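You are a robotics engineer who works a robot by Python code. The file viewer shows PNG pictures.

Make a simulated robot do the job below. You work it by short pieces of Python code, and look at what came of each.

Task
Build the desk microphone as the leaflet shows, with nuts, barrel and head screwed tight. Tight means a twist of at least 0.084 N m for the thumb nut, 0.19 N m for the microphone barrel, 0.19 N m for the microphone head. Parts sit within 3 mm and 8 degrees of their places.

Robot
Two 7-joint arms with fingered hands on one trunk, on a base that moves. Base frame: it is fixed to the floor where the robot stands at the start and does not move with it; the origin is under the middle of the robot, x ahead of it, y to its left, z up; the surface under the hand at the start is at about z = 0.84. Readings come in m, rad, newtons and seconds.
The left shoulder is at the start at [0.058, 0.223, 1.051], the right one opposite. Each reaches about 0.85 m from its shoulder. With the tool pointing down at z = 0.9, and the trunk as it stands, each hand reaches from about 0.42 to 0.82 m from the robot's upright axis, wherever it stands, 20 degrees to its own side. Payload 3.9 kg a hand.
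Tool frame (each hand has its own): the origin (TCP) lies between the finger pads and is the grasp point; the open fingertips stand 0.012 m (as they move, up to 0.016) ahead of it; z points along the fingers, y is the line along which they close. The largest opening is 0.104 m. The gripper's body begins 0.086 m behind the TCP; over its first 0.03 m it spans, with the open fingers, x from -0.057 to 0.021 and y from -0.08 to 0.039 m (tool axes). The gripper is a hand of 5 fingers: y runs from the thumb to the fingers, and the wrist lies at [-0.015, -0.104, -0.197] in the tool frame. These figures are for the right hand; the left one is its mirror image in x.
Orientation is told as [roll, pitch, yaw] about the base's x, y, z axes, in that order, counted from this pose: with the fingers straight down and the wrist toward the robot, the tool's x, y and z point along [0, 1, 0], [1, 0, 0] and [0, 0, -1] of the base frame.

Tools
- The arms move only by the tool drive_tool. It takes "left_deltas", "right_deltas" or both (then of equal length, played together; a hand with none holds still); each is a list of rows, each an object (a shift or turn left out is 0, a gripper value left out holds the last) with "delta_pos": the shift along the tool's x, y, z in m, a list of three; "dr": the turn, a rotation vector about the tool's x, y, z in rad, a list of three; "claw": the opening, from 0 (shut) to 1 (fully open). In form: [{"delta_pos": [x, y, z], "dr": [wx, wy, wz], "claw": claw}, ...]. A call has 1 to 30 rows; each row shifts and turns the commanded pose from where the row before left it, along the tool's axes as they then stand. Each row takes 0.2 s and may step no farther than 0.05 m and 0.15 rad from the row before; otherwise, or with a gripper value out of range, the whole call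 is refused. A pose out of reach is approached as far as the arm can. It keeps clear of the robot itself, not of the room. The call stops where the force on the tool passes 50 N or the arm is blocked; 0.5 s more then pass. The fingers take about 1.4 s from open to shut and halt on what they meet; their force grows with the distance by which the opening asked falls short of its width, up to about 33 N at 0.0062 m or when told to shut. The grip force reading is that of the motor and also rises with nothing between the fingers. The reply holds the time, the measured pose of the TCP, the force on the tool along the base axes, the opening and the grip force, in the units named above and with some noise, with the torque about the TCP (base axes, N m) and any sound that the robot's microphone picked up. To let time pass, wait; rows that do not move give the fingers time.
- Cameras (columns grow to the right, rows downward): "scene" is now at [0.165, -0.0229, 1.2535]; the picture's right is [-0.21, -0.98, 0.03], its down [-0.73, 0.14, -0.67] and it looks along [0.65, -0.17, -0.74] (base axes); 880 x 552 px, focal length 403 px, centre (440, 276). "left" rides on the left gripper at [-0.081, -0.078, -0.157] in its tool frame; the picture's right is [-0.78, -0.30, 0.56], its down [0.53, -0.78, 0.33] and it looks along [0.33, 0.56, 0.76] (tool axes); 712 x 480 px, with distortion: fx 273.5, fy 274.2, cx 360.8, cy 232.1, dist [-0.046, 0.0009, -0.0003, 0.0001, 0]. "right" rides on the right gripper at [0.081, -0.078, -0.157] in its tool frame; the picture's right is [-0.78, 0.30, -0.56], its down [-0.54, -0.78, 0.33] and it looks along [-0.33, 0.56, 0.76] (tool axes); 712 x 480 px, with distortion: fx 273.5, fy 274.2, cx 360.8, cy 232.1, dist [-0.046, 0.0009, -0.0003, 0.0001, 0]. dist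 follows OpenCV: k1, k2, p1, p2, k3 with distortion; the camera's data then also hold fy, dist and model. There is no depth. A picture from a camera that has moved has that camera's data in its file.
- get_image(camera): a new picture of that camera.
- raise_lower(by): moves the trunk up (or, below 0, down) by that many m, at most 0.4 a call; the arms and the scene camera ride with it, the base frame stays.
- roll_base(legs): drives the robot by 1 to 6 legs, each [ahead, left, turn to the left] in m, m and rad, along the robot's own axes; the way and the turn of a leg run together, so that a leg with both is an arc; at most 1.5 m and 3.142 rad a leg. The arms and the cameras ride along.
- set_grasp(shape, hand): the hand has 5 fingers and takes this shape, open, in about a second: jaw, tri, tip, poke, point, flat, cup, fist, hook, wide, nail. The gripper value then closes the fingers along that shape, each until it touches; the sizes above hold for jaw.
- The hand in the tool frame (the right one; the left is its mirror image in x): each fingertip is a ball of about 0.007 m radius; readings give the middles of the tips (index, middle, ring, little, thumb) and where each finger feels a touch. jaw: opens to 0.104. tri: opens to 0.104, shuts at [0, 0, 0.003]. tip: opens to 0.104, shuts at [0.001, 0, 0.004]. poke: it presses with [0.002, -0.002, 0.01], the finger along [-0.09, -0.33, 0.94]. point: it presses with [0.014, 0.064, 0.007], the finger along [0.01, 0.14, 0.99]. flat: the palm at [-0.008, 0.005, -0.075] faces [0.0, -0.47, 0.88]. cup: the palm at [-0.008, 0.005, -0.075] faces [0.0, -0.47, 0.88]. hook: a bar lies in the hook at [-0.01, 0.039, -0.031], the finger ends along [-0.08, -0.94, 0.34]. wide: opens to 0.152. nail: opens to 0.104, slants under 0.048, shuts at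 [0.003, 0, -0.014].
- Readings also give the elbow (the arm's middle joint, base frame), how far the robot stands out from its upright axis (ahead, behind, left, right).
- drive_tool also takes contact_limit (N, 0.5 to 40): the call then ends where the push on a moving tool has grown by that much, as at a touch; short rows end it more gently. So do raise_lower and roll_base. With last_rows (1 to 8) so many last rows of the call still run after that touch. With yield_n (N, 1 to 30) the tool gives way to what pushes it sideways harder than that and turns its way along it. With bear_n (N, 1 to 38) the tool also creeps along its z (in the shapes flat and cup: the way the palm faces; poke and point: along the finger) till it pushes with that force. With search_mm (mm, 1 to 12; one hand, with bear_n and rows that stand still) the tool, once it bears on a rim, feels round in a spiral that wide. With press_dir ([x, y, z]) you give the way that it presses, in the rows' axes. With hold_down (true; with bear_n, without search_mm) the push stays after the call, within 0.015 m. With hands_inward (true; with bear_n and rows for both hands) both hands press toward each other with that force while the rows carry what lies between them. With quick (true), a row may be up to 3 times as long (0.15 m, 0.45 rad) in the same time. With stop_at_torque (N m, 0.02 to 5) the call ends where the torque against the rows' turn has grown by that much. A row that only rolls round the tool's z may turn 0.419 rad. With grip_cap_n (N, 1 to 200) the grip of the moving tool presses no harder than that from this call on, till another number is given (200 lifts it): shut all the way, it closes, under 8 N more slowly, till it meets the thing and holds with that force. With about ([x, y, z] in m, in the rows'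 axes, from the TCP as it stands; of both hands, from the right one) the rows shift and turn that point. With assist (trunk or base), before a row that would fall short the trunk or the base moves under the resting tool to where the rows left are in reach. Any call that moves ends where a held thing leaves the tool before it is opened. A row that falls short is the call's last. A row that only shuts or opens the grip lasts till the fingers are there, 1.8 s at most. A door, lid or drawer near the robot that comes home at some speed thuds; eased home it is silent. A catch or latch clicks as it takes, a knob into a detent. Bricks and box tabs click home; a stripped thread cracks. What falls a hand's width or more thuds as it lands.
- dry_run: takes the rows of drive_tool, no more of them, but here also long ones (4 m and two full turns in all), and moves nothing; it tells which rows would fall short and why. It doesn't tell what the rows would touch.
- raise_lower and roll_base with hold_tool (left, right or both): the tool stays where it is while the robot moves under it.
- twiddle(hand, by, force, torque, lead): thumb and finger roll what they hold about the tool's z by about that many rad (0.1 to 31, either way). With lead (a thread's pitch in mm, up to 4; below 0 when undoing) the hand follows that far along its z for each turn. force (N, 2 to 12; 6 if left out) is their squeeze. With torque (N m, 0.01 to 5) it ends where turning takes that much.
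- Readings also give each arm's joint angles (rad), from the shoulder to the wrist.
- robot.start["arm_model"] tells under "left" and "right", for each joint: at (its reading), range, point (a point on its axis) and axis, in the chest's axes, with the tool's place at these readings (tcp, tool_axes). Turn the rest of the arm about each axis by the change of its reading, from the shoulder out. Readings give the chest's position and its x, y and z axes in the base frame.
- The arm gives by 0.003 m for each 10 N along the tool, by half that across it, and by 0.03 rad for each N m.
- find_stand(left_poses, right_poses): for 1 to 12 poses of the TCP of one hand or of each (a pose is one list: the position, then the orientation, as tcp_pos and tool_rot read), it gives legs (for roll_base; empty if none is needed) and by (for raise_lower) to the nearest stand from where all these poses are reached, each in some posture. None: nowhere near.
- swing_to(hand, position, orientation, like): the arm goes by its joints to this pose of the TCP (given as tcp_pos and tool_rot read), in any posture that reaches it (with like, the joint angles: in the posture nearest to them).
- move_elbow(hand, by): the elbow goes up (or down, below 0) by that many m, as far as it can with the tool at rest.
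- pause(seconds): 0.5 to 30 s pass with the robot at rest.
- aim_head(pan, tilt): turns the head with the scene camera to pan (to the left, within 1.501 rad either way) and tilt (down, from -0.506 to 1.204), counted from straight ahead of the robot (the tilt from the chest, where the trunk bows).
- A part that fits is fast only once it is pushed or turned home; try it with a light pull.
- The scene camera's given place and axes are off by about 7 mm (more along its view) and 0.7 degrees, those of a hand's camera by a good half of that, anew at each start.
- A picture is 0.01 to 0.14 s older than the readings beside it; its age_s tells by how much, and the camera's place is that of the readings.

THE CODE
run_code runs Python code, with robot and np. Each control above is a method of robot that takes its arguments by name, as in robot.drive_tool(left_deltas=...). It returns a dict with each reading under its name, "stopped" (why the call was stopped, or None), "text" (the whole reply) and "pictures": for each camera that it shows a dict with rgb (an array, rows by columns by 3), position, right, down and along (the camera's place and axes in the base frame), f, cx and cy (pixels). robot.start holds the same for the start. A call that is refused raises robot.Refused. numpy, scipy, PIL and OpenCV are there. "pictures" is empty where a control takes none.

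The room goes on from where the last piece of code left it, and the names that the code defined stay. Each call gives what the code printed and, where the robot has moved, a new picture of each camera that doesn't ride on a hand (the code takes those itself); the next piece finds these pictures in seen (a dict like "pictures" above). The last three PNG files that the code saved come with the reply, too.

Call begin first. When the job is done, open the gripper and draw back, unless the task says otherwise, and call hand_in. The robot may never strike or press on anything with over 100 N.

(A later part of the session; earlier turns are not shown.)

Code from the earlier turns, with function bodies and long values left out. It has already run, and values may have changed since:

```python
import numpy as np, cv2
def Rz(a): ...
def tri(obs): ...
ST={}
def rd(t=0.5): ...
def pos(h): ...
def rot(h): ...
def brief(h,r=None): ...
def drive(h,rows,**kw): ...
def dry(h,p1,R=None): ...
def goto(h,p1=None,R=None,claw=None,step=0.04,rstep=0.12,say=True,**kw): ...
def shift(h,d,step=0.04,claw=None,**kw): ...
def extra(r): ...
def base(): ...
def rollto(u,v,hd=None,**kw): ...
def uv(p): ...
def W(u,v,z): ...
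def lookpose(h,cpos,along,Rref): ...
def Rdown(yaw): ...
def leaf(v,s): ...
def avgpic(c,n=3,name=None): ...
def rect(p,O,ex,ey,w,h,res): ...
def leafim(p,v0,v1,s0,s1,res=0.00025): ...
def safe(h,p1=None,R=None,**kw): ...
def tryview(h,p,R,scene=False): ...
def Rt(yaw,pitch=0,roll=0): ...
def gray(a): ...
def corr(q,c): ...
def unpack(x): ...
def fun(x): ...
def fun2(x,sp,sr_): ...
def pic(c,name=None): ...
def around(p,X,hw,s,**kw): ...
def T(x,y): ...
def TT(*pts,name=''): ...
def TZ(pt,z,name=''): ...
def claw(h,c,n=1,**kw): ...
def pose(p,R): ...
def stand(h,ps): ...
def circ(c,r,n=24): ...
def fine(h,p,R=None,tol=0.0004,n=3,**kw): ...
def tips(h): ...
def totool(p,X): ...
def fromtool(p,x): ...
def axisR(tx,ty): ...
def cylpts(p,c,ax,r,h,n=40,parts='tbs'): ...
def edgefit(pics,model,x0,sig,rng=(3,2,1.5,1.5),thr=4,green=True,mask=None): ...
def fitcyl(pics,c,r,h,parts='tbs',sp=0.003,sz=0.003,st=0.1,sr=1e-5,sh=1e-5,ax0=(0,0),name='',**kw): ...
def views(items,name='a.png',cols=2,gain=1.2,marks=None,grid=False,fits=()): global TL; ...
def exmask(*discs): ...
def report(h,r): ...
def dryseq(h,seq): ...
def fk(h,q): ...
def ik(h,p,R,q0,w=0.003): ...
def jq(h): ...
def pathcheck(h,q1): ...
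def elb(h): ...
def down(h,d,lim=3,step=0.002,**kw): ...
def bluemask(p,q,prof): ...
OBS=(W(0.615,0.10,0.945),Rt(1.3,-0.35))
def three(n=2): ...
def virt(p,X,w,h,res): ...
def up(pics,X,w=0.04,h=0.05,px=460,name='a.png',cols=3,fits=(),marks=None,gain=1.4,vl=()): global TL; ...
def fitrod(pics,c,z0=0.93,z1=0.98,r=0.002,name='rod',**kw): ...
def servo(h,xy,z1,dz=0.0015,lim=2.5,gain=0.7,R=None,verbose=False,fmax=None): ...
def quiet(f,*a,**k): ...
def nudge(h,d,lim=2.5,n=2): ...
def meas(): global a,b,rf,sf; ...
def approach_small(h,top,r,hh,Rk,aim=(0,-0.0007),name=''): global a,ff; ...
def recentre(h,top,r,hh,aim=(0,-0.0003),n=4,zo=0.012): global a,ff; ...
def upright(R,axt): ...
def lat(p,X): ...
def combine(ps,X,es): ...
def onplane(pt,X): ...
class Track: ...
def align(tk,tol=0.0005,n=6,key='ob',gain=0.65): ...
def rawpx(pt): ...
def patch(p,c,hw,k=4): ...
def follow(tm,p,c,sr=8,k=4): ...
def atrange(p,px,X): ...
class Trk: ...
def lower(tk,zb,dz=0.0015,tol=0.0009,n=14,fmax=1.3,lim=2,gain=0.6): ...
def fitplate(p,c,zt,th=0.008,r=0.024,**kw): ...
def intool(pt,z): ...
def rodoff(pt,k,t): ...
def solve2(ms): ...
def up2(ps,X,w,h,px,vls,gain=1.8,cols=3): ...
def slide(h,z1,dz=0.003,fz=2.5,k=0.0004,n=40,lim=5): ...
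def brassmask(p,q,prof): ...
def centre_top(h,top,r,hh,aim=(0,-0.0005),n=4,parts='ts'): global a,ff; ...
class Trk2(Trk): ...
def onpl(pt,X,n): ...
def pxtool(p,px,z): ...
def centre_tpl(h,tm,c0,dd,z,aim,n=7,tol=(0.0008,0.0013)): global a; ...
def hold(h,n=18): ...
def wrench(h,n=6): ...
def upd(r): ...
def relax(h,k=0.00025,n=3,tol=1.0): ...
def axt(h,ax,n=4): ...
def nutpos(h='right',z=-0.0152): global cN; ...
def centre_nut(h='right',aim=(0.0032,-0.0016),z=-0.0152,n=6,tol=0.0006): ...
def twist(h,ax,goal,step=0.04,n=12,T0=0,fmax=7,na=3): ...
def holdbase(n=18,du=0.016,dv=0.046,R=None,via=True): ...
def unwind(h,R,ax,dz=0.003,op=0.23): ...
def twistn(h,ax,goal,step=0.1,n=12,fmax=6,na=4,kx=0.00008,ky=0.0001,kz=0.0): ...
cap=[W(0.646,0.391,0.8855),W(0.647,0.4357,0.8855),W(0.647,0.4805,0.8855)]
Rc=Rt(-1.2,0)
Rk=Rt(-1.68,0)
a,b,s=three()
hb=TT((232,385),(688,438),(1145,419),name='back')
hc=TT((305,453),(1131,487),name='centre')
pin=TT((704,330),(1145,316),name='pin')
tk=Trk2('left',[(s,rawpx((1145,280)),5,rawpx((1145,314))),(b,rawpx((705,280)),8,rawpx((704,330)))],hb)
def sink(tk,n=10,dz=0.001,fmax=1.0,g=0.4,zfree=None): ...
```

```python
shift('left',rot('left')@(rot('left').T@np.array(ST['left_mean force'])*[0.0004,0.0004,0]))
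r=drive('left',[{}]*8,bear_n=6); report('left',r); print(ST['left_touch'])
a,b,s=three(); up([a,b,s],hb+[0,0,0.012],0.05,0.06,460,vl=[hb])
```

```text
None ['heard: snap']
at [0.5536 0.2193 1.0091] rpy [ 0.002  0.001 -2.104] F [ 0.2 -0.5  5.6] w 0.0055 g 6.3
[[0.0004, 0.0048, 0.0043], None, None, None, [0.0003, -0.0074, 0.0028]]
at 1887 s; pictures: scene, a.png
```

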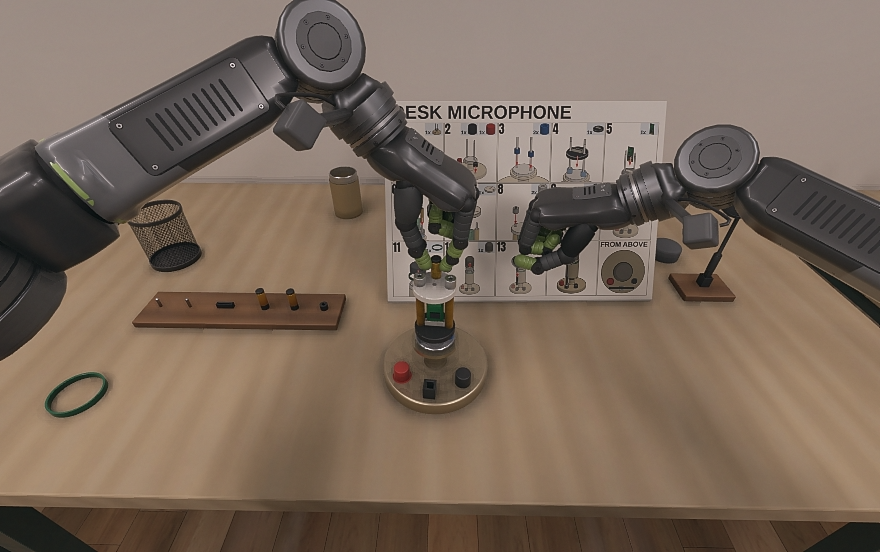

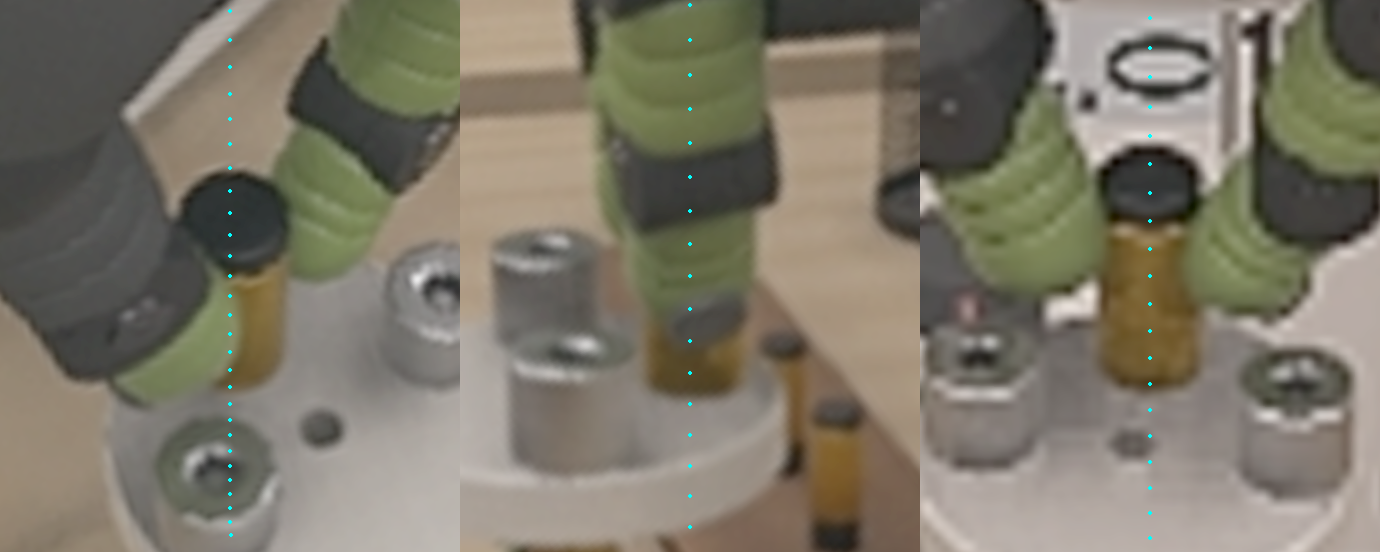

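```python
def pulltest(h,f=2.0,n=8):
    for i in range(n):
        drive(h,[{'delta_pos':[float(x) for x in rot(h).T@np.array([0,0,0.0008])]},{},{},{}]); print('  z',pos(h)[2],'Fz',ST[h+'_mean force'][2])
        if ST[h+'_mean force'][2]<-f: return True
    return False
print(pulltest('left',1.5))
claw('left',0.2); shift('left',[0,0,0.04],step=0.008)
def fetchcap(c,ztool=-0.0005):
    Rc=Rt(-1.2,0)
    goto('left',np.r_[c[:2],1.05],Rc,step=0.03,say=False); claw('left',0.26)
    goto('left',c+[0,0,0.03],Rc,step=0.025,say=False)
    a=avgpic('left',2); ff=fitcyl([a],c,0.006,0.024,sr=0.0001,sz=0.0001,st=1e-4,parts='ts',rng=(6,3,2,1.5))
    top=ff['top']
    goto('left',np.r_[(top-Rc@np.array([-0.0005,-0.001,0]))[:2],0.893],Rc,step=0.008,contact_limit=2,say=False)
    centre_top('left',top,0.006,0.024,aim=(-0.0005,-0.001))
    goto('left',np.r_[pos('left')[:2],0.8855+ztool],Rc,step=0.003,contact_limit=2,say=False)
    nudge('left',[0,0,0.8855+ztool-pos('left')[2]],lim=2)
    centre_top('left',top,0.006,0.024,aim=(-0.0005,-0.001))
    return top
top=fetchcap(cap[1])
a,b,s=three(); up([a,b,s],cap[1]+[0,0,-0.008],0.05,0.06,460)
```

```text
z 1.009 Fz 4.75
  z 1.009 Fz 3.87
  z 1.0092 Fz 2.78
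  z 1.0092 Fz 2.28
  z 1.0096 Fz 0.87
  z 1.0096 Fz -1.36
  z 1.0098 Fz -2.33
True
L t=1902 p [0.7676 0.1384 0.9183] rpy [ 0.001  0.003 -1.616] F [-1.1, -0.1, -1.1] T [-0.02, 0.0, -0.02] w 0.0233 g 0.0 | stop: None
  off by 0.0040 m 0.004 rad
 top [0.6453 0.4351 0.8855] bot [0.6453 0.4351 0.8615] lean(u,v) deg [-0. -0.] r 0.0059 h 0.0240 {'n': [72], 'inl': 49, 'med': 0.22}
 in tool [-0.8 -4.   6.5] r 0.0063
 in tool [-0.7 -3.8  7.3] r 0.0065
 in tool [-0.9 -0.6  7.4] r 0.0059
 in tool [-0.1  0.9  1.1] r 0.0060
 in tool [-1.4 -0.2 -1.1] r 0.0060
 in tool [-1.4 -2.2  0.1] r 0.0060
 in tool [-2.1 -1.5  0.1] r 0.0060
at 1912 s; pictures: scene, a.png
```

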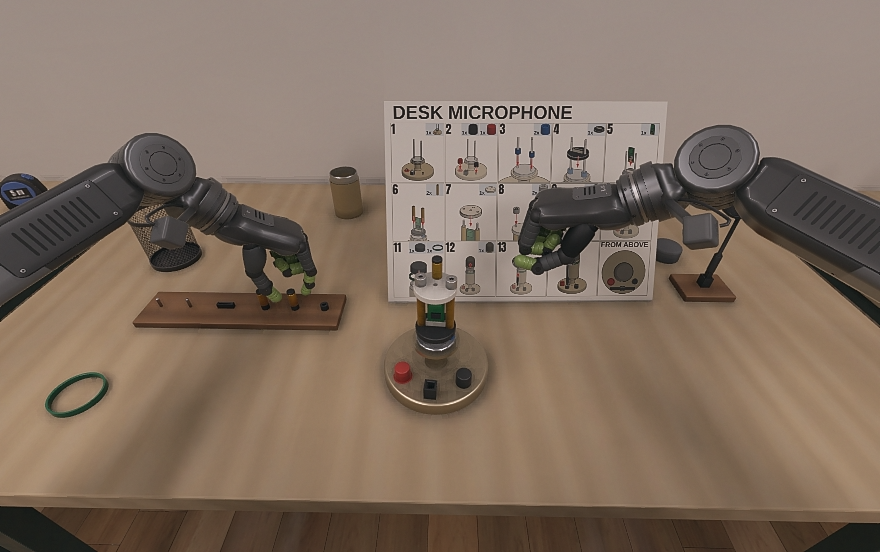

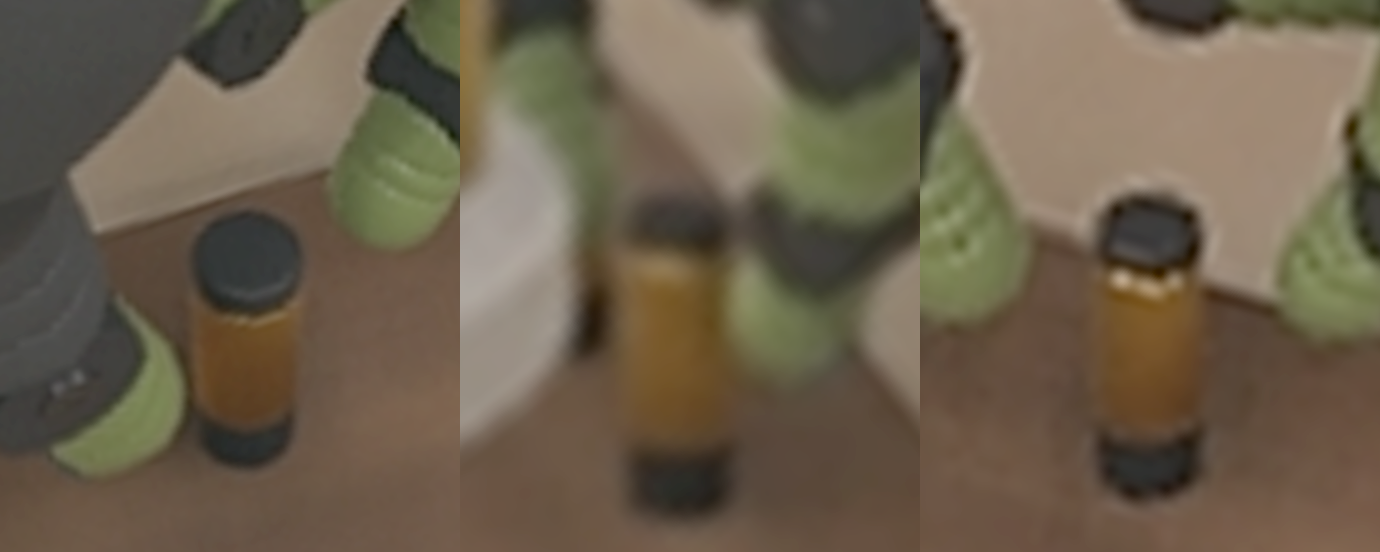

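```python
def centre_cap(top,aim=(-0.0006,-0.001,-0.0005),n=8,tol=(0.0007,0.0012,0.001)):
    for i in range(n):
        a=avgpic('left',1); ff=quiet(fitcyl,[a],top,0.006,0.024,sr=0.0001,sz=0.0001,st=1e-4,parts='ts',rng=(4,3,2,1.5)); t=totool(a,ff['top']); e=t-aim
        print(' in tool',(t*1000).round(1),'r %.4f'%ff['r'])
        if (abs(e)<tol).all(): return True
        nudge('left',rot('left')@(0.6*e),lim=3)
ok=centre_cap(top)
if ok:
    claw('left',0,grip_cap_n=6); rd(1); brief('left'); print(rot('left').T@ST['left_mean force'],ST['left_fingertips'][::4],ST['left_touch'])
    r=shift('left',[0,0,0.012],step=0.002,contact_limit=5); report('left',r)
    r=shift('left',[0,0,0.02],step=0.005); rd(); print(ST['left_touch'])
a,b,s=three(); up([a,b,s],pos('left')+[0,0,-0.015],0.05,0.06,460)
```

```text
in tool [-0.8 -0.3  0.1] r 0.0058
L t=1915 p [0.7651 0.1367 0.8852] rpy [-0.001 -0.002 -1.615] F [0.3, -0.3, -0.2] T [-0.01, -0.04, 0.0] w 0.0051 g 6.2 | stop: None
[0.126 0.585 0.011] [[-0.0012, 0.009, 0.0052], [-0.0004, -0.012, 0.0028]] [[-0.0003, 0.0051, 0.0049], None, None, None, [0.0004, -0.0068, 0.0033]]
None []
at [0.6438 0.4356 0.8972] rpy [-0.003 -0.002 -1.616] F [ 0.1 -0.2  0.2] w 0.0051 g 6.0
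[[-0.0012, 0.0047, 0.0055], None, None, None, [-0.0003, -0.0074, 0.0035]]
at 1918 s; pictures: scene, a.png
```

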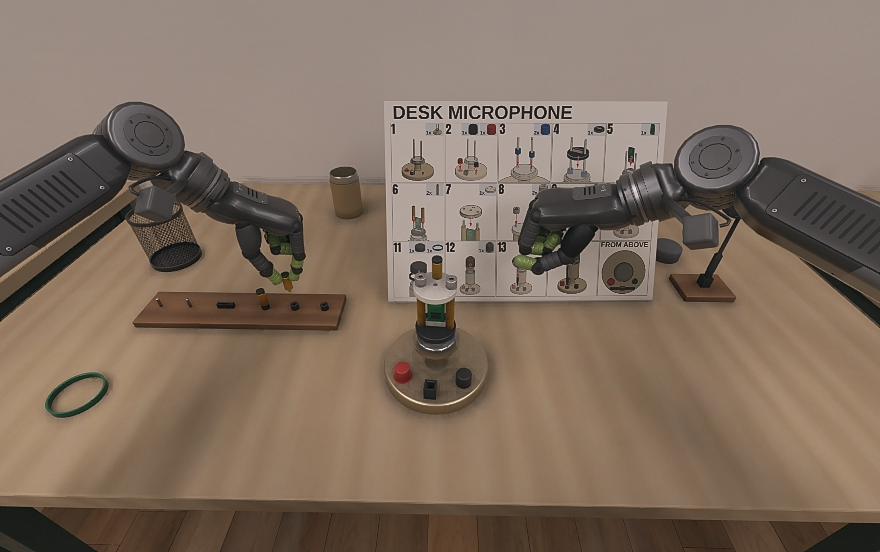

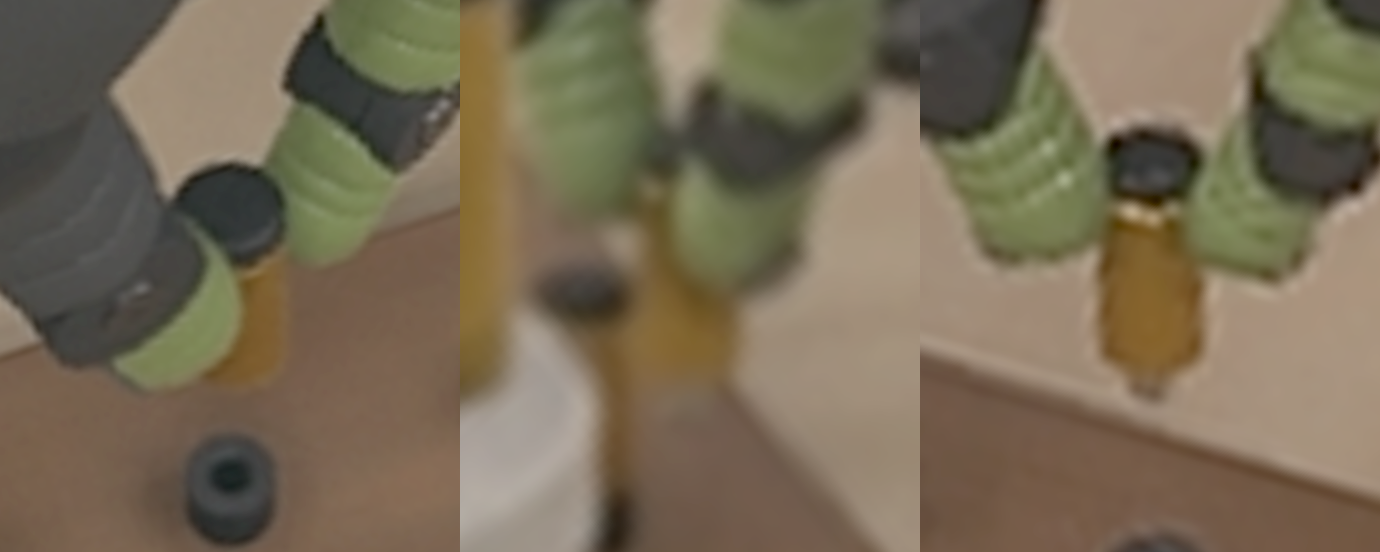

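```python
print(uv(b['position']))
ctr=np.r_[hc[:2],0.9939]
def obs_at(ang,dz=0.01):
    Rr=Rz(ang); c=ctr*[1,1,0]; return c+Rr@(OBS[0]+W(-0.004,0,dz)-c), Rr@OBS[1]
safe('right',*obs_at(-0.55,0.012),step=0.02); elb('right')
goto('left',np.r_[pos('left')[:2],1.06],Rc,step=0.02,say=False)
P=hc+W(-0.004,0,0)
goto('left',np.r_[P[:2],1.06],Rk,step=0.02)
goto('left',np.r_[P[:2],1.047],Rk,step=0.005,contact_limit=2)
a,b,s=three(); up([a,b,s],hc+[0,0,0.022],0.06,0.08,460); print(uv(b['position']))
```

```text
[0.4987 0.0035 1.0773]
R t=1920 p [ 0.5252 -0.1464  0.9586] rpy [-0.002 -0.351  0.331] F [-0.6, -1.0, 0.5] T [0.0, 0.01, 0.0] w 0.0003 g 0.1 | stop: None
elbow [ 0.2512 -0.2889  1.0934] [ 1.981  1.103 -1.679  2.119  1.347 -0.665  0.449]
L t=1925 p [ 0.5777 -0.0139  1.0601] rpy [ 0.001  0.003 -2.104] F [-0.2, 0.3, -0.3] T [0.01, 0.01, 0.01] w 0.0053 g 5.8 | stop: None
L t=1927 p [ 0.5784 -0.0131  1.048 ] rpy [ 0.001 -0.004 -2.095] F [-0.7, -0.2, 0.0] T [-0.01, 0.01, 0.01] w 0.0044 g 6.3 | stop: None
[0.3882 0.0559 1.0807]
at 1927 s; pictures: scene, a.png
```

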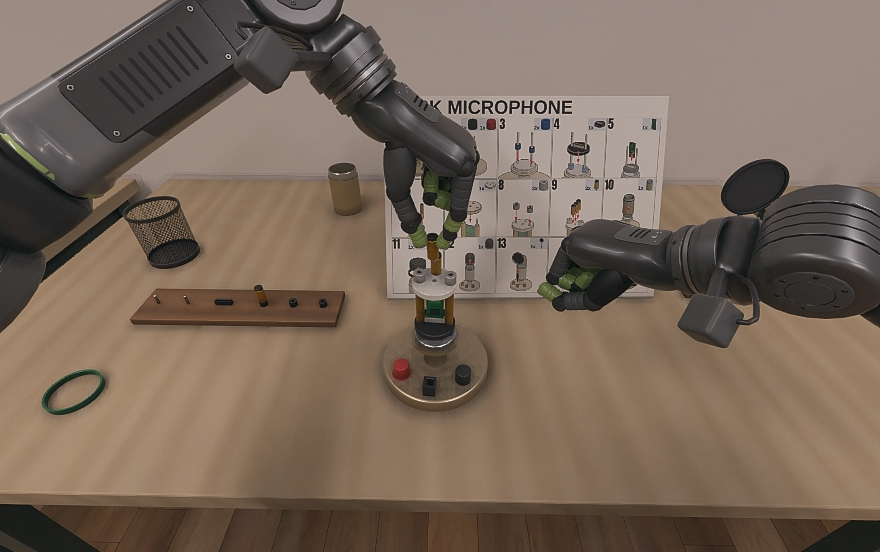

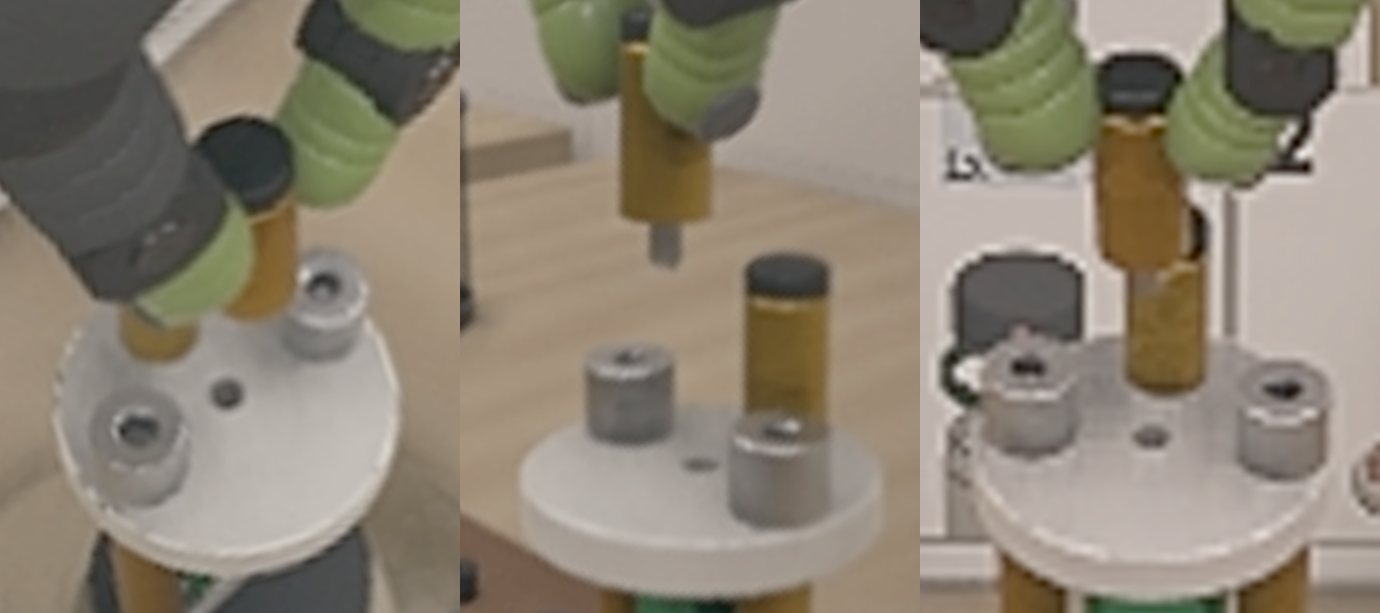

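```python
hc=TT((228,393),(700,464),(1151,437),name='centre')
pin=TT((666,265),(1146,290),name='pin'); print(totool(a,pin))
tk=Trk2('left',[(s,rawpx((1138,110)),7,rawpx((1146,290))),(b,rawpx((668,150)),9,rawpx((666,265)))],hc)
tk.settargets([(s,rawpx((1200,560)),9,rawpx((1151,437))),(b,rawpx((600,540)),10,rawpx((700,464)))])
tk.meas(); align(tk,0.0012,4)
lower(tk,0.993,dz=0.0025,tol=0.0016,n=18,fmax=1.2,gain=0.5); align(tk,0.0005,5); tk.show(hc+[0,0,0.008])
```

```text
centre [0.5401 0.2215 0.9869] [0.0006, 0.0006, 0.0001]
pin [0.5351 0.222  1.0157] [0.0003, 0.0003]
[0.0013 0.0005 0.0323]
off [-5.5  0.5] zb 1.0151 [1.0, 1.0] tcp [ 533.9  222.8 1048. ] F [-0.3 -0.2 -0. ] w 0.0044
off [-1.4  0.4] zb 1.0146 [0.94, 0.99] tcp [ 538.1  222.  1046.9] F [-0.1 -0.4 -0.4] w 0.0049
off [-0.6  0. ] zb 1.0144 [0.97, 0.99] tcp [ 540.1  223.2 1047.6] F [-0.1  0.2 -0.3] w 0.0049
off [0.5 0.3] zb 1.0130 [0.96, 0.98] tcp [ 539.9  221.9 1044.1] F [ 0.4 -0.  -0.2] w 0.0049
off [ 0.5 -0.9] zb 1.0101 [0.93, 0.98] tcp [ 539.5  222.5 1042.5] F [0.  0.4 0.3] w 0.0049
off [ 0.7 -0. ] zb 1.0065 [0.92, 0.97] tcp [ 541.6  222.3 1038.1] F [ 0.3 -0.3 -0.2] w 0.0049
off [-0.1 -0.2] zb 1.0034 [0.95, 0.97] tcp [ 540.   223.3 1037.8] F [-0.1  0.1 -0.2] w 0.0049
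off [-1.1  1. ] zb 1.0011 [0.85, 0.95] tcp [ 540.2  223.5 1035. ] F [-0.1  0.   0.2] w 0.0048
off [0.3 0.2] zb 1.0004 [0.93, 0.48] tcp [ 539.3  221.7 1032.2] F [ 0.  -0.1 -0.1] w 0.0052
off [-0.   0.3] zb 0.9990 [0.84, 0.43] tcp [ 539.9  223.3 1029.6] F [ 0.3  0.1 -0.1] w 0.0052
off [-0.1 -0.8] zb 0.9936 [0.87, 0.45] tcp [ 538.5  221.2 1028.4] F [ 0.  -0.2  0.2] w 0.0052
off [ 0.4 -0.7] zb 0.9935 [0.94, 0.41] tcp [ 540.4  221.1 1024.2] F [-0.2  0.2  0.4] w 0.0052
off [-0.3 -0.3] zb 0.9867 [0.85, 0.42] tcp [ 540.   221.8 1022. ] F [ 0.  -0.2  0.2] w 0.0052
end None
at 1943 s; pictures: scene, a.png
```

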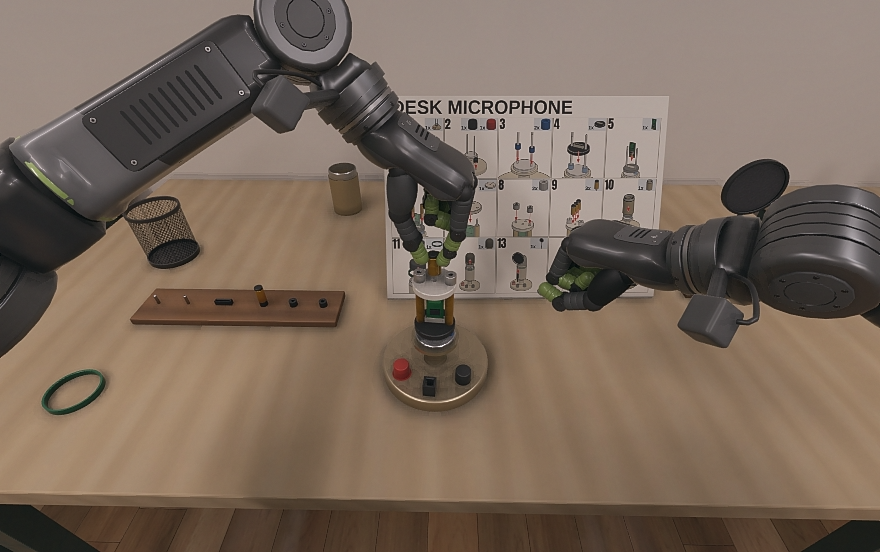

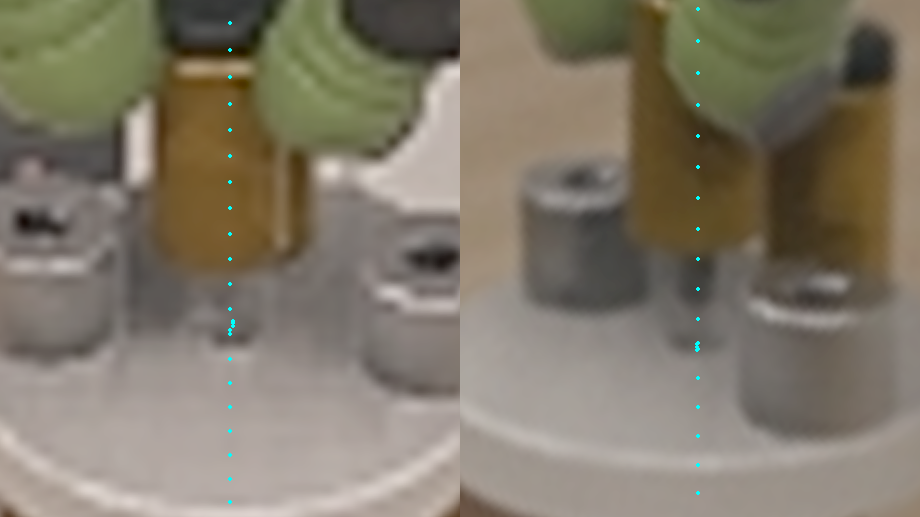

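```python
s,b=tk.P
cams=[(s,rawpx((213,90)),6,rawpx((221,300))),(b,rawpx((675,200)),7,rawpx((696,302)))]
tg=[(s,rawpx((240,470)),8,rawpx((230,332))),(b,rawpx((560,440)),9,rawpx((695,345)))]
tk=Trk2('left',cams,hc); tk.settargets(tg); tk.meas(); align(tk,0.0005,5); tk.show(hc+[0,0,0.008])
```

```text
off [0.9 0.8] zb 0.9909 [1.0, 1.0] tcp [ 540.   221.8 1022. ] F [ 0.  -0.2  0.2] w 0.0052
off [0.9 0.2] zb 0.9909 [0.96, 0.95] tcp [ 538.8  219.9 1022.3] F [ 0.  -0.3  0.1] w 0.0038
off [0.  1.2] zb 0.9906 [0.98, 0.95] tcp [ 537.9  222.4 1019.9] F [ 0.1  0.  -0.1] w 0.0047
off [0.9 0.1] zb 0.9909 [0.57, 0.95] tcp [ 540.2  221.5 1022.3] F [ 0.2 -0.2 -0.1] w 0.0047
off [-0.2  0.3] zb 0.9905 [0.95, 0.95] tcp [ 538.1  221.8 1022.5] F [ 0.1  0.1 -0.3] w 0.0047
at 1948 s; pictures: scene, a.png
```

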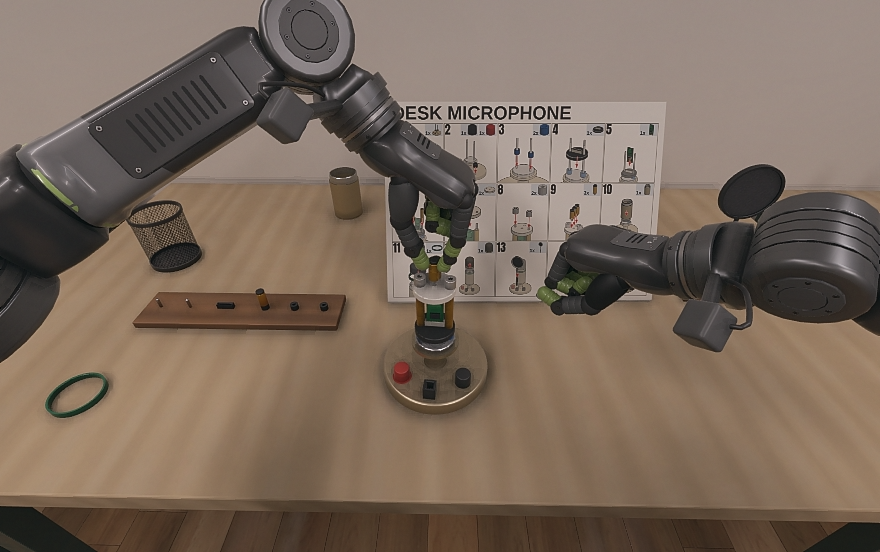

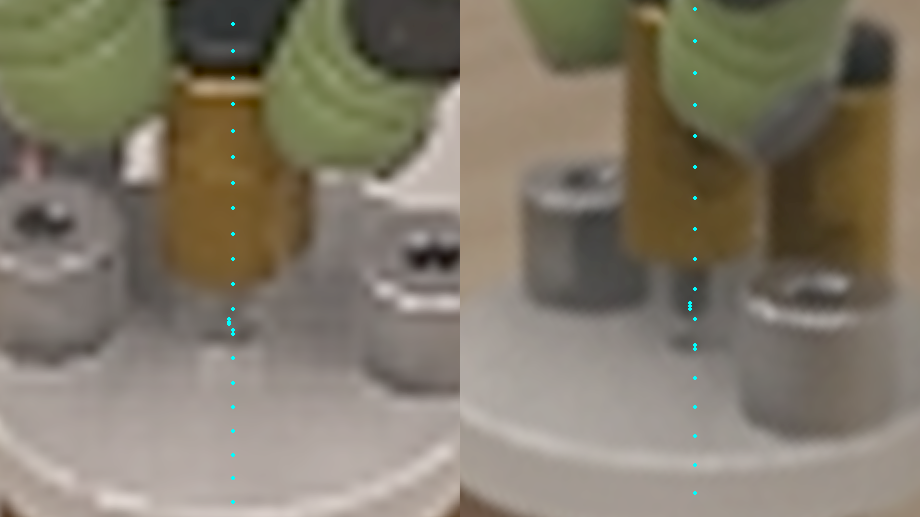

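```python
sink(tk,9,zfree=0.988); tk.show(hc+[0,0,0.008])
```

```text
off [-0.3  0.3] zb 0.9906 [0.94, 0.96] tcp [ 538.   221.8 1022.6] F [ 0.   0.2 -0. ] w 0.0047
off [-0.7  0.3] zb 0.9903 [0.86, 0.87] tcp [ 537.2  221.2 1020.3] F [-0.3 -0.2  0.4] w 0.0054
off [-0.6  0.7] zb 0.9902 [0.87, 0.76] tcp [ 538.1  222.  1019.4] F [0.1 0.3 0.1] w 0.0061
off [-0.9  0.2] zb 0.9903 [0.9, 0.77] tcp [ 538.1  222.  1019.4] F [-0.3 -0.1  0.1] w 0.0066
off [-2.1 -0. ] zb 0.9901 [0.83, 0.62] tcp [ 537.6  220.7 1017.4] F [-0.4 -0.1  0. ] w 0.0066
off [-3.1 -1.1] zb 0.9902 [0.83, 0.63] tcp [ 539.2  218.9 1016.8] F [0.  0.8 0.4] w 0.0075
off [-1.9  0.2] zb 0.9900 [0.78, 0.6] tcp [ 539.8  221.6 1016.2] F [0.1 0.1 0.2] w 0.0075
off [-0.9  0.5] zb 0.9901 [0.8, 0.65] tcp [ 540.2  221.8 1016.4] F [-0.3 -0.1  0.2] w 0.0067
off [-1.   0.5] zb 0.9901 [0.81, 0.64] tcp [ 540.2  221.8 1016.4] F [-0.3  0.2 -0.2] w 0.0067
at 1960 s; pictures: scene, a.png
```

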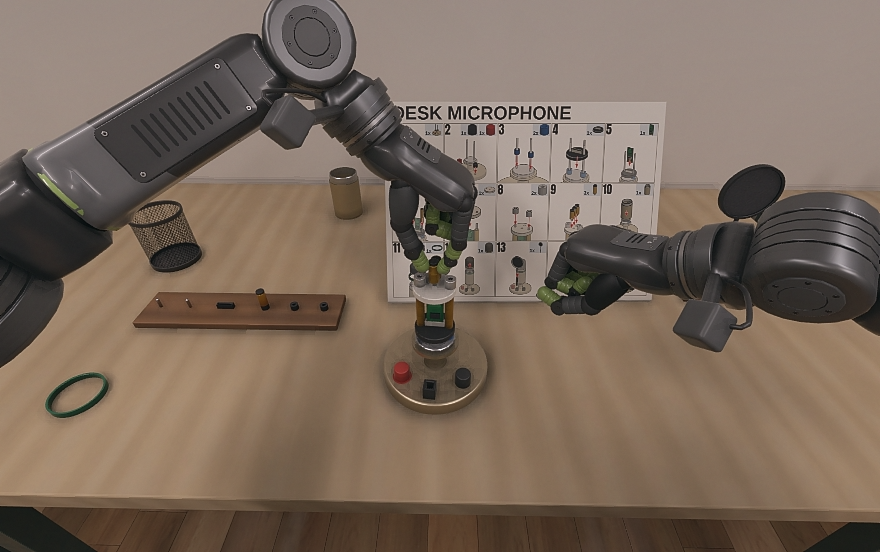

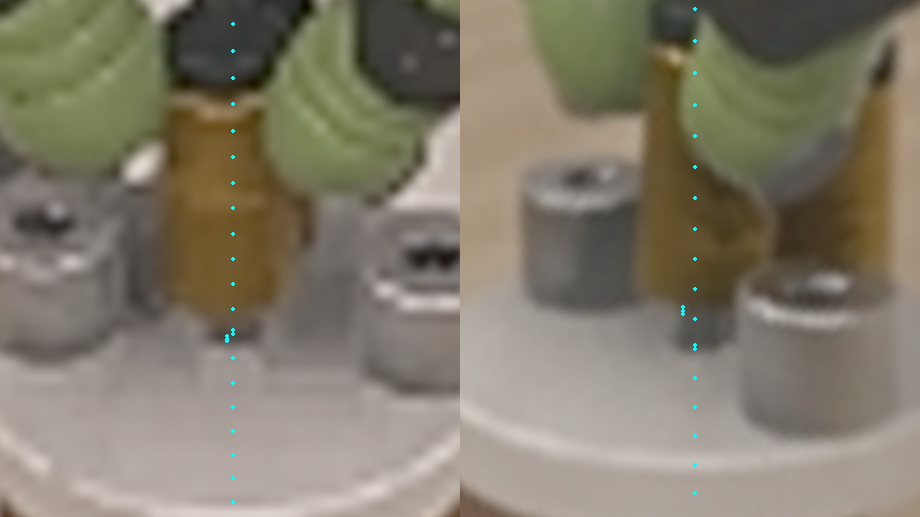

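```python
nudge('left',W(-0.0008,0,0),lim=3)
r=drive('left',[{}]*10,bear_n=2); report('left',r)
r=drive('left',[{}]*8,bear_n=6); report('left',r); print(ST['left_touch'])
a,b,s=three(); up([a,b,s],hc+[0,0,0.012],0.05,0.06,460,vl=[hc])
```

```text
None ['heard: snap']
at [0.5398 0.2205 1.011 ] rpy [ 0.    -0.004 -2.095] F [-3.4  0.1  2.3] w 0.0079 g 6.2
None []
at [0.5397 0.2201 1.0108] rpy [ 0.    -0.008 -2.097] F [-3.1  0.5  6. ] w 0.0073 g 5.9
[[-0.0009, 0.0058, 0.0048], None, None, None, [0.0, -0.008, 0.0039]]
at 1966 s; pictures: scene, a.png
```

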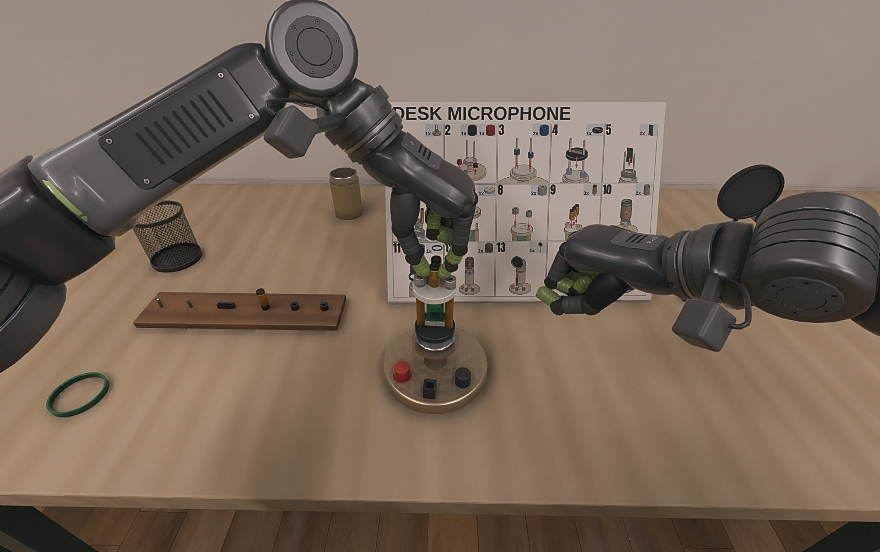

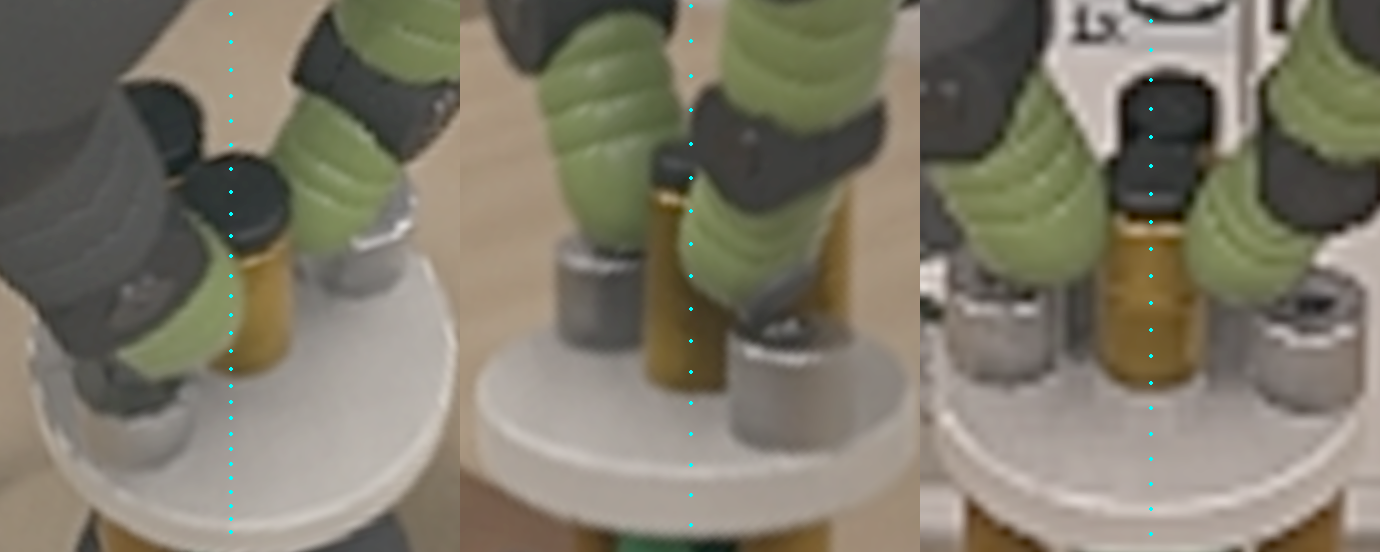

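```python
shift('left',W(-0.0008,0,0.002))
print(pulltest('left',1.5))
claw('left',0.17); shift('left',[0,0,0.04],step=0.008)
top=fetchcap(cap[2],ztool=-0.0015)
ok=centre_cap(top,aim=(-0.0006,-0.001,-0.0012))
if ok:
    claw('left',0,grip_cap_n=6); rd(1); brief('left'); print(rot('left').T@ST['left_mean force'],ST['left_fingertips'][::4],ST['left_touch'])
    r=shift('left',[0,0,0.012],step=0.002,contact_limit=5); report('left',r)
    r=shift('left',[0,0,0.02],step=0.005); rd(); print(ST['left_touch'])
a,b,s=three(); up([a,s],pos('left')+[0,0,-0.015],0.05,0.06,460,name='b.png'); up([b,s],hc+[0,0,0.012],0.06,0.06,500)
```

```text
z 1.011 Fz 3.21
  z 1.011 Fz 2.87
  z 1.0103 Fz 1.37
  z 1.0108 Fz -0.85
  z 1.0115 Fz -2.27
True
L t=1980 p [0.7891 0.1767 0.9189] rpy [-0.002 -0.004 -1.619] F [0.2, -1.0, -0.3] T [0.05, -0.04, 0.04] w 0.0294 g 0.1 | stop: None
  off by 0.0044 m 0.005 rad
 top [0.6462 0.4788 0.8855] bot [0.6462 0.4788 0.8615] lean(u,v) deg [-0. -0.] r 0.0059 h 0.0240 {'n': [71], 'inl': 49, 'med': 0.19}
 in tool [ 0.8 -3.2  4.9] r 0.0063
 in tool [-0.2 -3.8  7.1] r 0.0058
 in tool [ 1.2 -1.3  6.4] r 0.0060
 in tool [ 1.2 -0.3  5.5] r 0.0060
 in tool [-0.8 -0.  -1.3] r 0.0059
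 in tool [-0.7  0.1 -1.3] r 0.0058
L t=1990 p [0.7856 0.1781 0.8842] rpy [ 0.003  0.005 -1.619] F [-1.1, -0.6, -0.1] T [0.0, -0.01, 0.03] w 0.0104 g 5.2 | stop: None
[-0.1876  0.4697  0.0171] [[-0.0014, 0.011, 0.0041], [-0.0005, -0.0119, 0.0025]] [[-0.0008, 0.006, 0.0042], None, None, None, [0.0003, -0.0056, 0.0022]]
None []
at [0.6459 0.48   0.8956] rpy [ 0.003  0.005 -1.619] F [ 0.1 -0.1  0.1] w 0.0104 g 5.9
[[-0.0017, 0.0065, 0.0041], None, None, None, [0.0001, -0.0052, 0.0019]]
at 1994 s; pictures: scene, b.png, a.png
```

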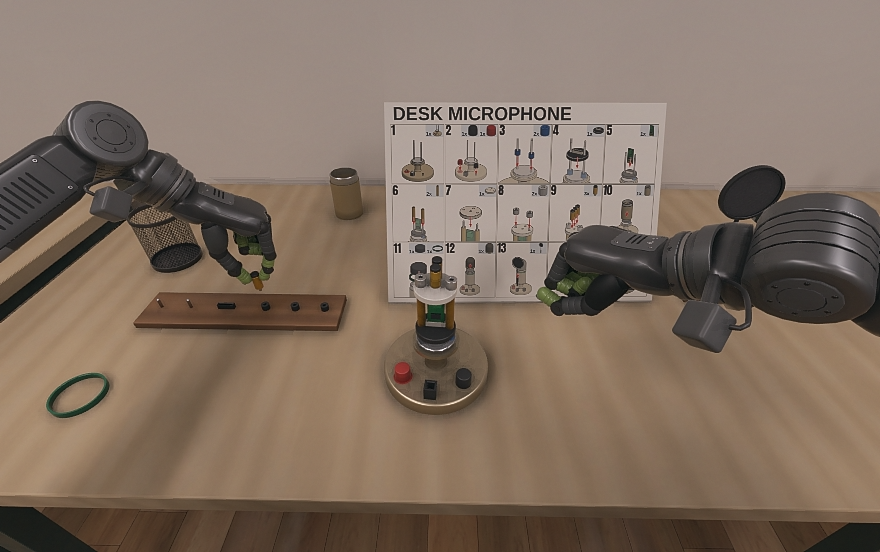

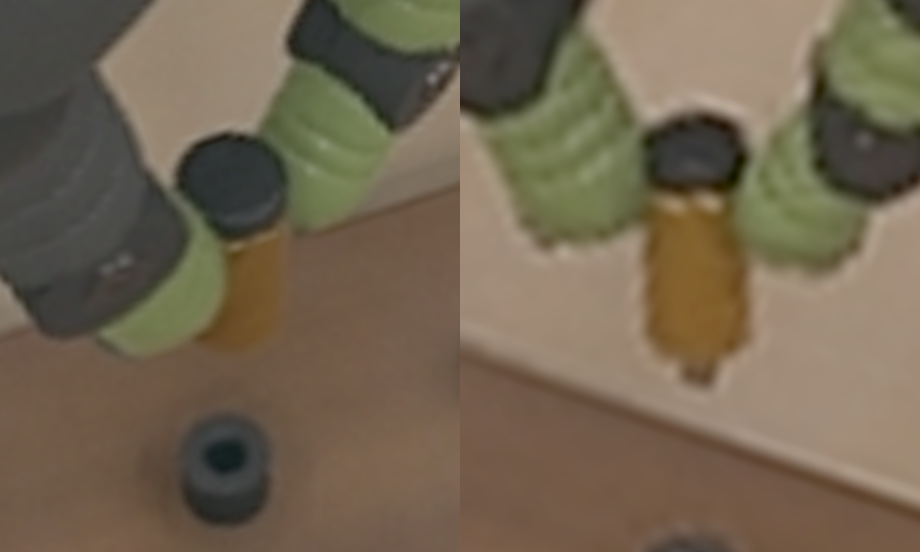

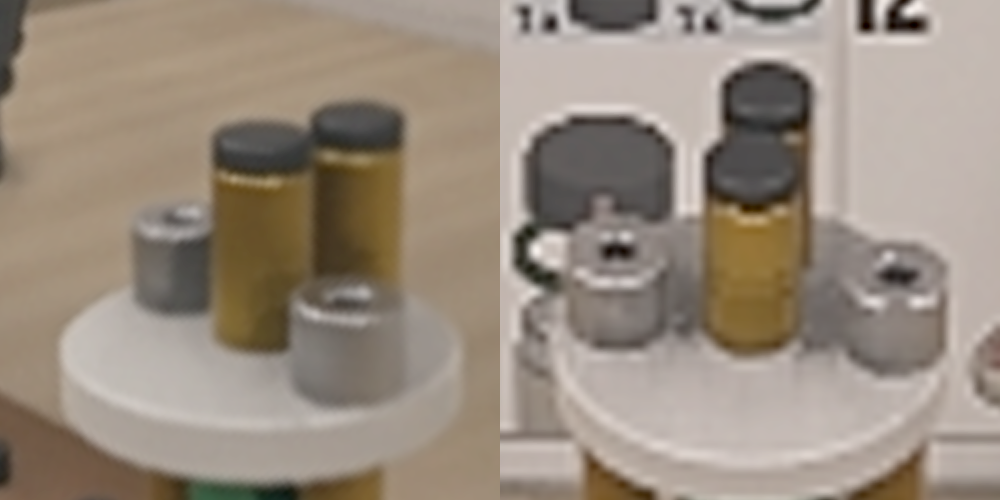

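```python
tb=TT((358,116),(767,91),name='back top'); tc=TT((261,137),(752,163),name='centre top')
fb=fitcyl([b,s],tb,0.0058,0.0245,parts='t',sz=0.001,st=1e-4,sr=0.0002,name='back'); fc=fitcyl([b,s],tc,0.0058,0.0245,parts='ts',sz=0.001,st=1e-4,sr=0.0002,name='centre')
nL=TT((175,218),(620,248),name='nutL'); nR=TT((349,297),(897,272),name='nutR')
d=(nL-nR)[:2]; d/=np.linalg.norm(d); print('rod dir',uv(np.r_[d,0]), 'row',uv(tb-tc),np.linalg.norm(tb-tc))
hf=np.r_[(2*tc-tb)[:2],0.987]; print(uv(hf))
goto('left',np.r_[pos('left')[:2],1.06],Rc,step=0.02,say=False)
P=hf+W(-0.003,0,0)
goto('left',np.r_[P[:2],1.06],Rk,step=0.02)
goto('left',np.r_[P[:2],1.03],Rk,step=0.004,contact_limit=2)
a,b,s=three(); up([a,b,s],hf+[0,0,0.015],0.06,0.07,460,vl=[hf],marks=[hf+[0,0,0.0003],hf-[0,0,0.0003]])
```

```text
back top [0.5554 0.2195 1.0124] [0.0008, 0.0008]
centre top [0.5408 0.2211 1.0124] [0.0008, 0.0008]
back top [0.5564 0.2197 1.0106] bot [0.5564 0.2197 0.9861] lean(u,v) deg [-0. -0.] r 0.0058 h 0.0245 {'n': [27, 40], 'inl': 39, 'med': 0.29}
centre top [0.5412 0.2206 1.0131] bot [0.5412 0.2206 0.9886] lean(u,v) deg [-0. -0.] r 0.0063 h 0.0245 {'n': [70, 69], 'inl': 89, 'med': 0.3}
nutL [0.5413 0.2371 0.9985] [0.0003, 0.0003]
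nutR [0.5385 0.2038 0.9979] [0.0007, 0.0007]
rod dir [0.0857 0.9963 0.    ] row [ 0.0146 -0.0016 -0.    ] 0.014642328275599076
[0.5263 0.2228 0.987 ]
L t=2000 p [ 0.572  -0.0097  1.0637] rpy [-0.006 -0.007 -2.097] F [0.3, 0.4, -0.1] T [0.02, 0.01, 0.0] w 0.0104 g 6.0 | stop: None
  off by 0.0051 m 0.009 rad
L t=2002 p [ 0.5677 -0.0104  1.0301] rpy [ 0.003 -0.004 -2.096] F [0.1, -0.5, -0.4] T [0.0, -0.01, 0.0] w 0.0107 g 5.7 | stop: None
at 2002 s; pictures: scene, a.png
```

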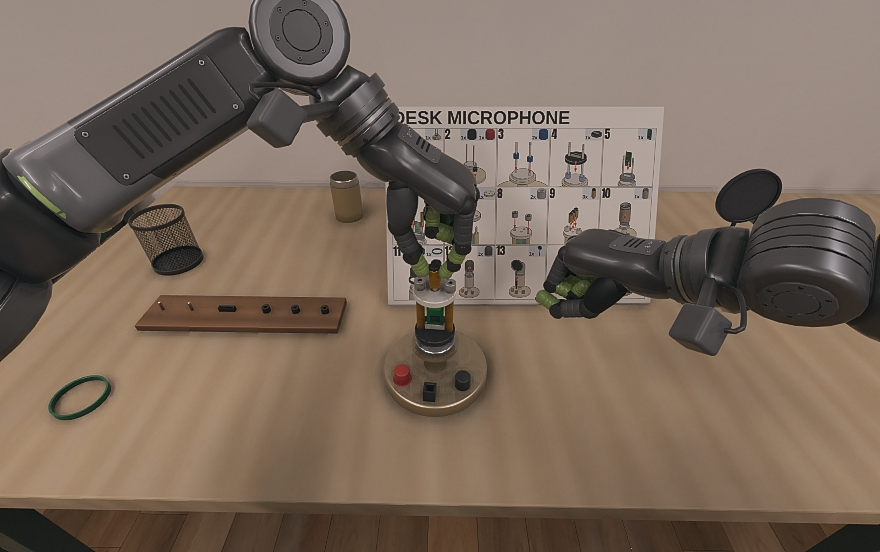

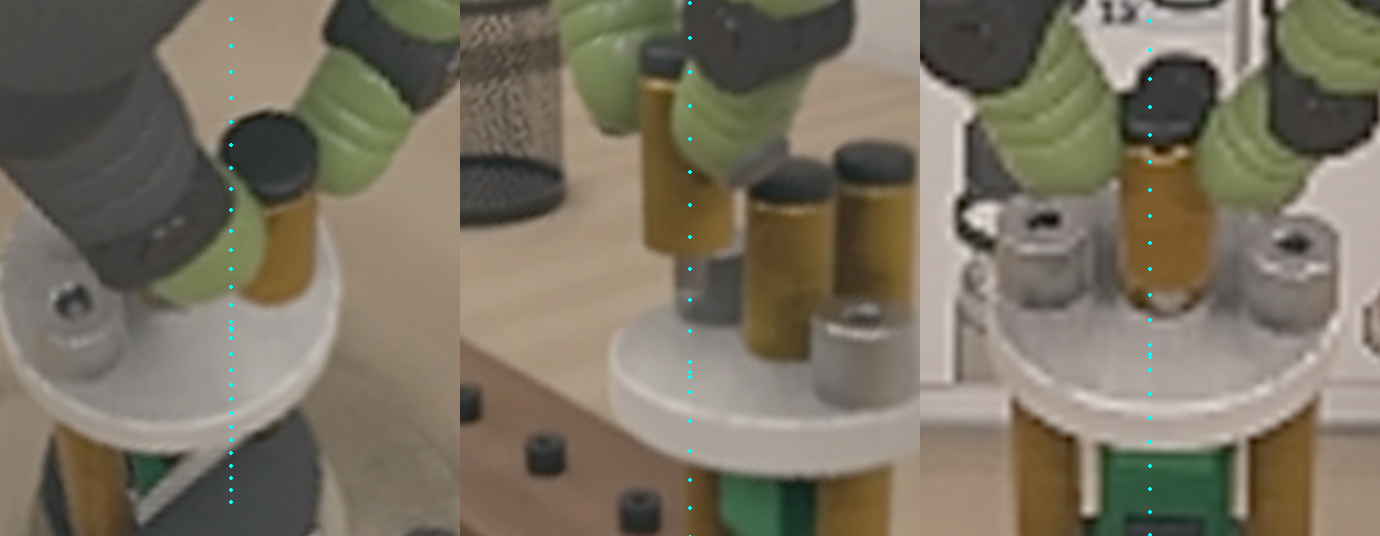

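```python
pin=TT((691,298),(1168,300),name='pin'); print(totool(a,pin))
hf=TT((698,373),(1150,355),name='front')
cams=[(s,rawpx((1168,150)),6,rawpx((1168,300))),(b,rawpx((700,110)),6,rawpx((690,298)))]
tg=[(s,rawpx((1160,440)),9,rawpx((1150,355))),(b,rawpx((680,450)),9,rawpx((698,373)))]
tk=Trk2('left',cams,hf); tk.settargets(tg); tk.meas(); align(tk,0.001,4)
lower(tk,0.9915,dz=0.002,tol=0.0012,n=8,fmax=1.2,gain=0.5); align(tk,0.0004,6); tk.show(hf+[0,0,0.01],w=0.05,h=0.055)
```

```text
pin [0.5242 0.2204 0.9989] [0.0003, 0.0003]
[0.0011 0.0003 0.0312]
front [0.5274 0.2228 0.9866] [0.0003, 0.0003]
off [-3.4 -2.5] zb 0.9976 [1.0, 1.0] tcp [ 523.   220.9 1030.1] F [ 0.1 -0.  -0.4] w 0.0107
off [-1.7 -1. ] zb 0.9969 [0.94, 0.99] tcp [ 524.2  221.8 1027.7] F [-0.3 -0.5  0. ] w 0.0107
off [-0.6 -0. ] zb 0.9972 [0.89, 0.99] tcp [ 524.9  224.3 1028.6] F [-0.   0.2  0.2] w 0.0107
off [0.8 0.1] zb 0.9960 [0.88, 0.99] tcp [ 526.2  222.9 1027.8] F [-0.1 -0.2 -0.2] w 0.0107
off [-0.1  0. ] zb 0.9928 [0.96, 0.99] tcp [ 524.4  223.3 1024.9] F [ 0.2 -0.1 -0.1] w 0.0107
off [0.  0.2] zb 0.9901 [0.88, 0.98] tcp [ 524.5  224.5 1023. ] F [-0.2  0.1 -0.1] w 0.0107
end None
at 2009 s; pictures: scene, a.png
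```

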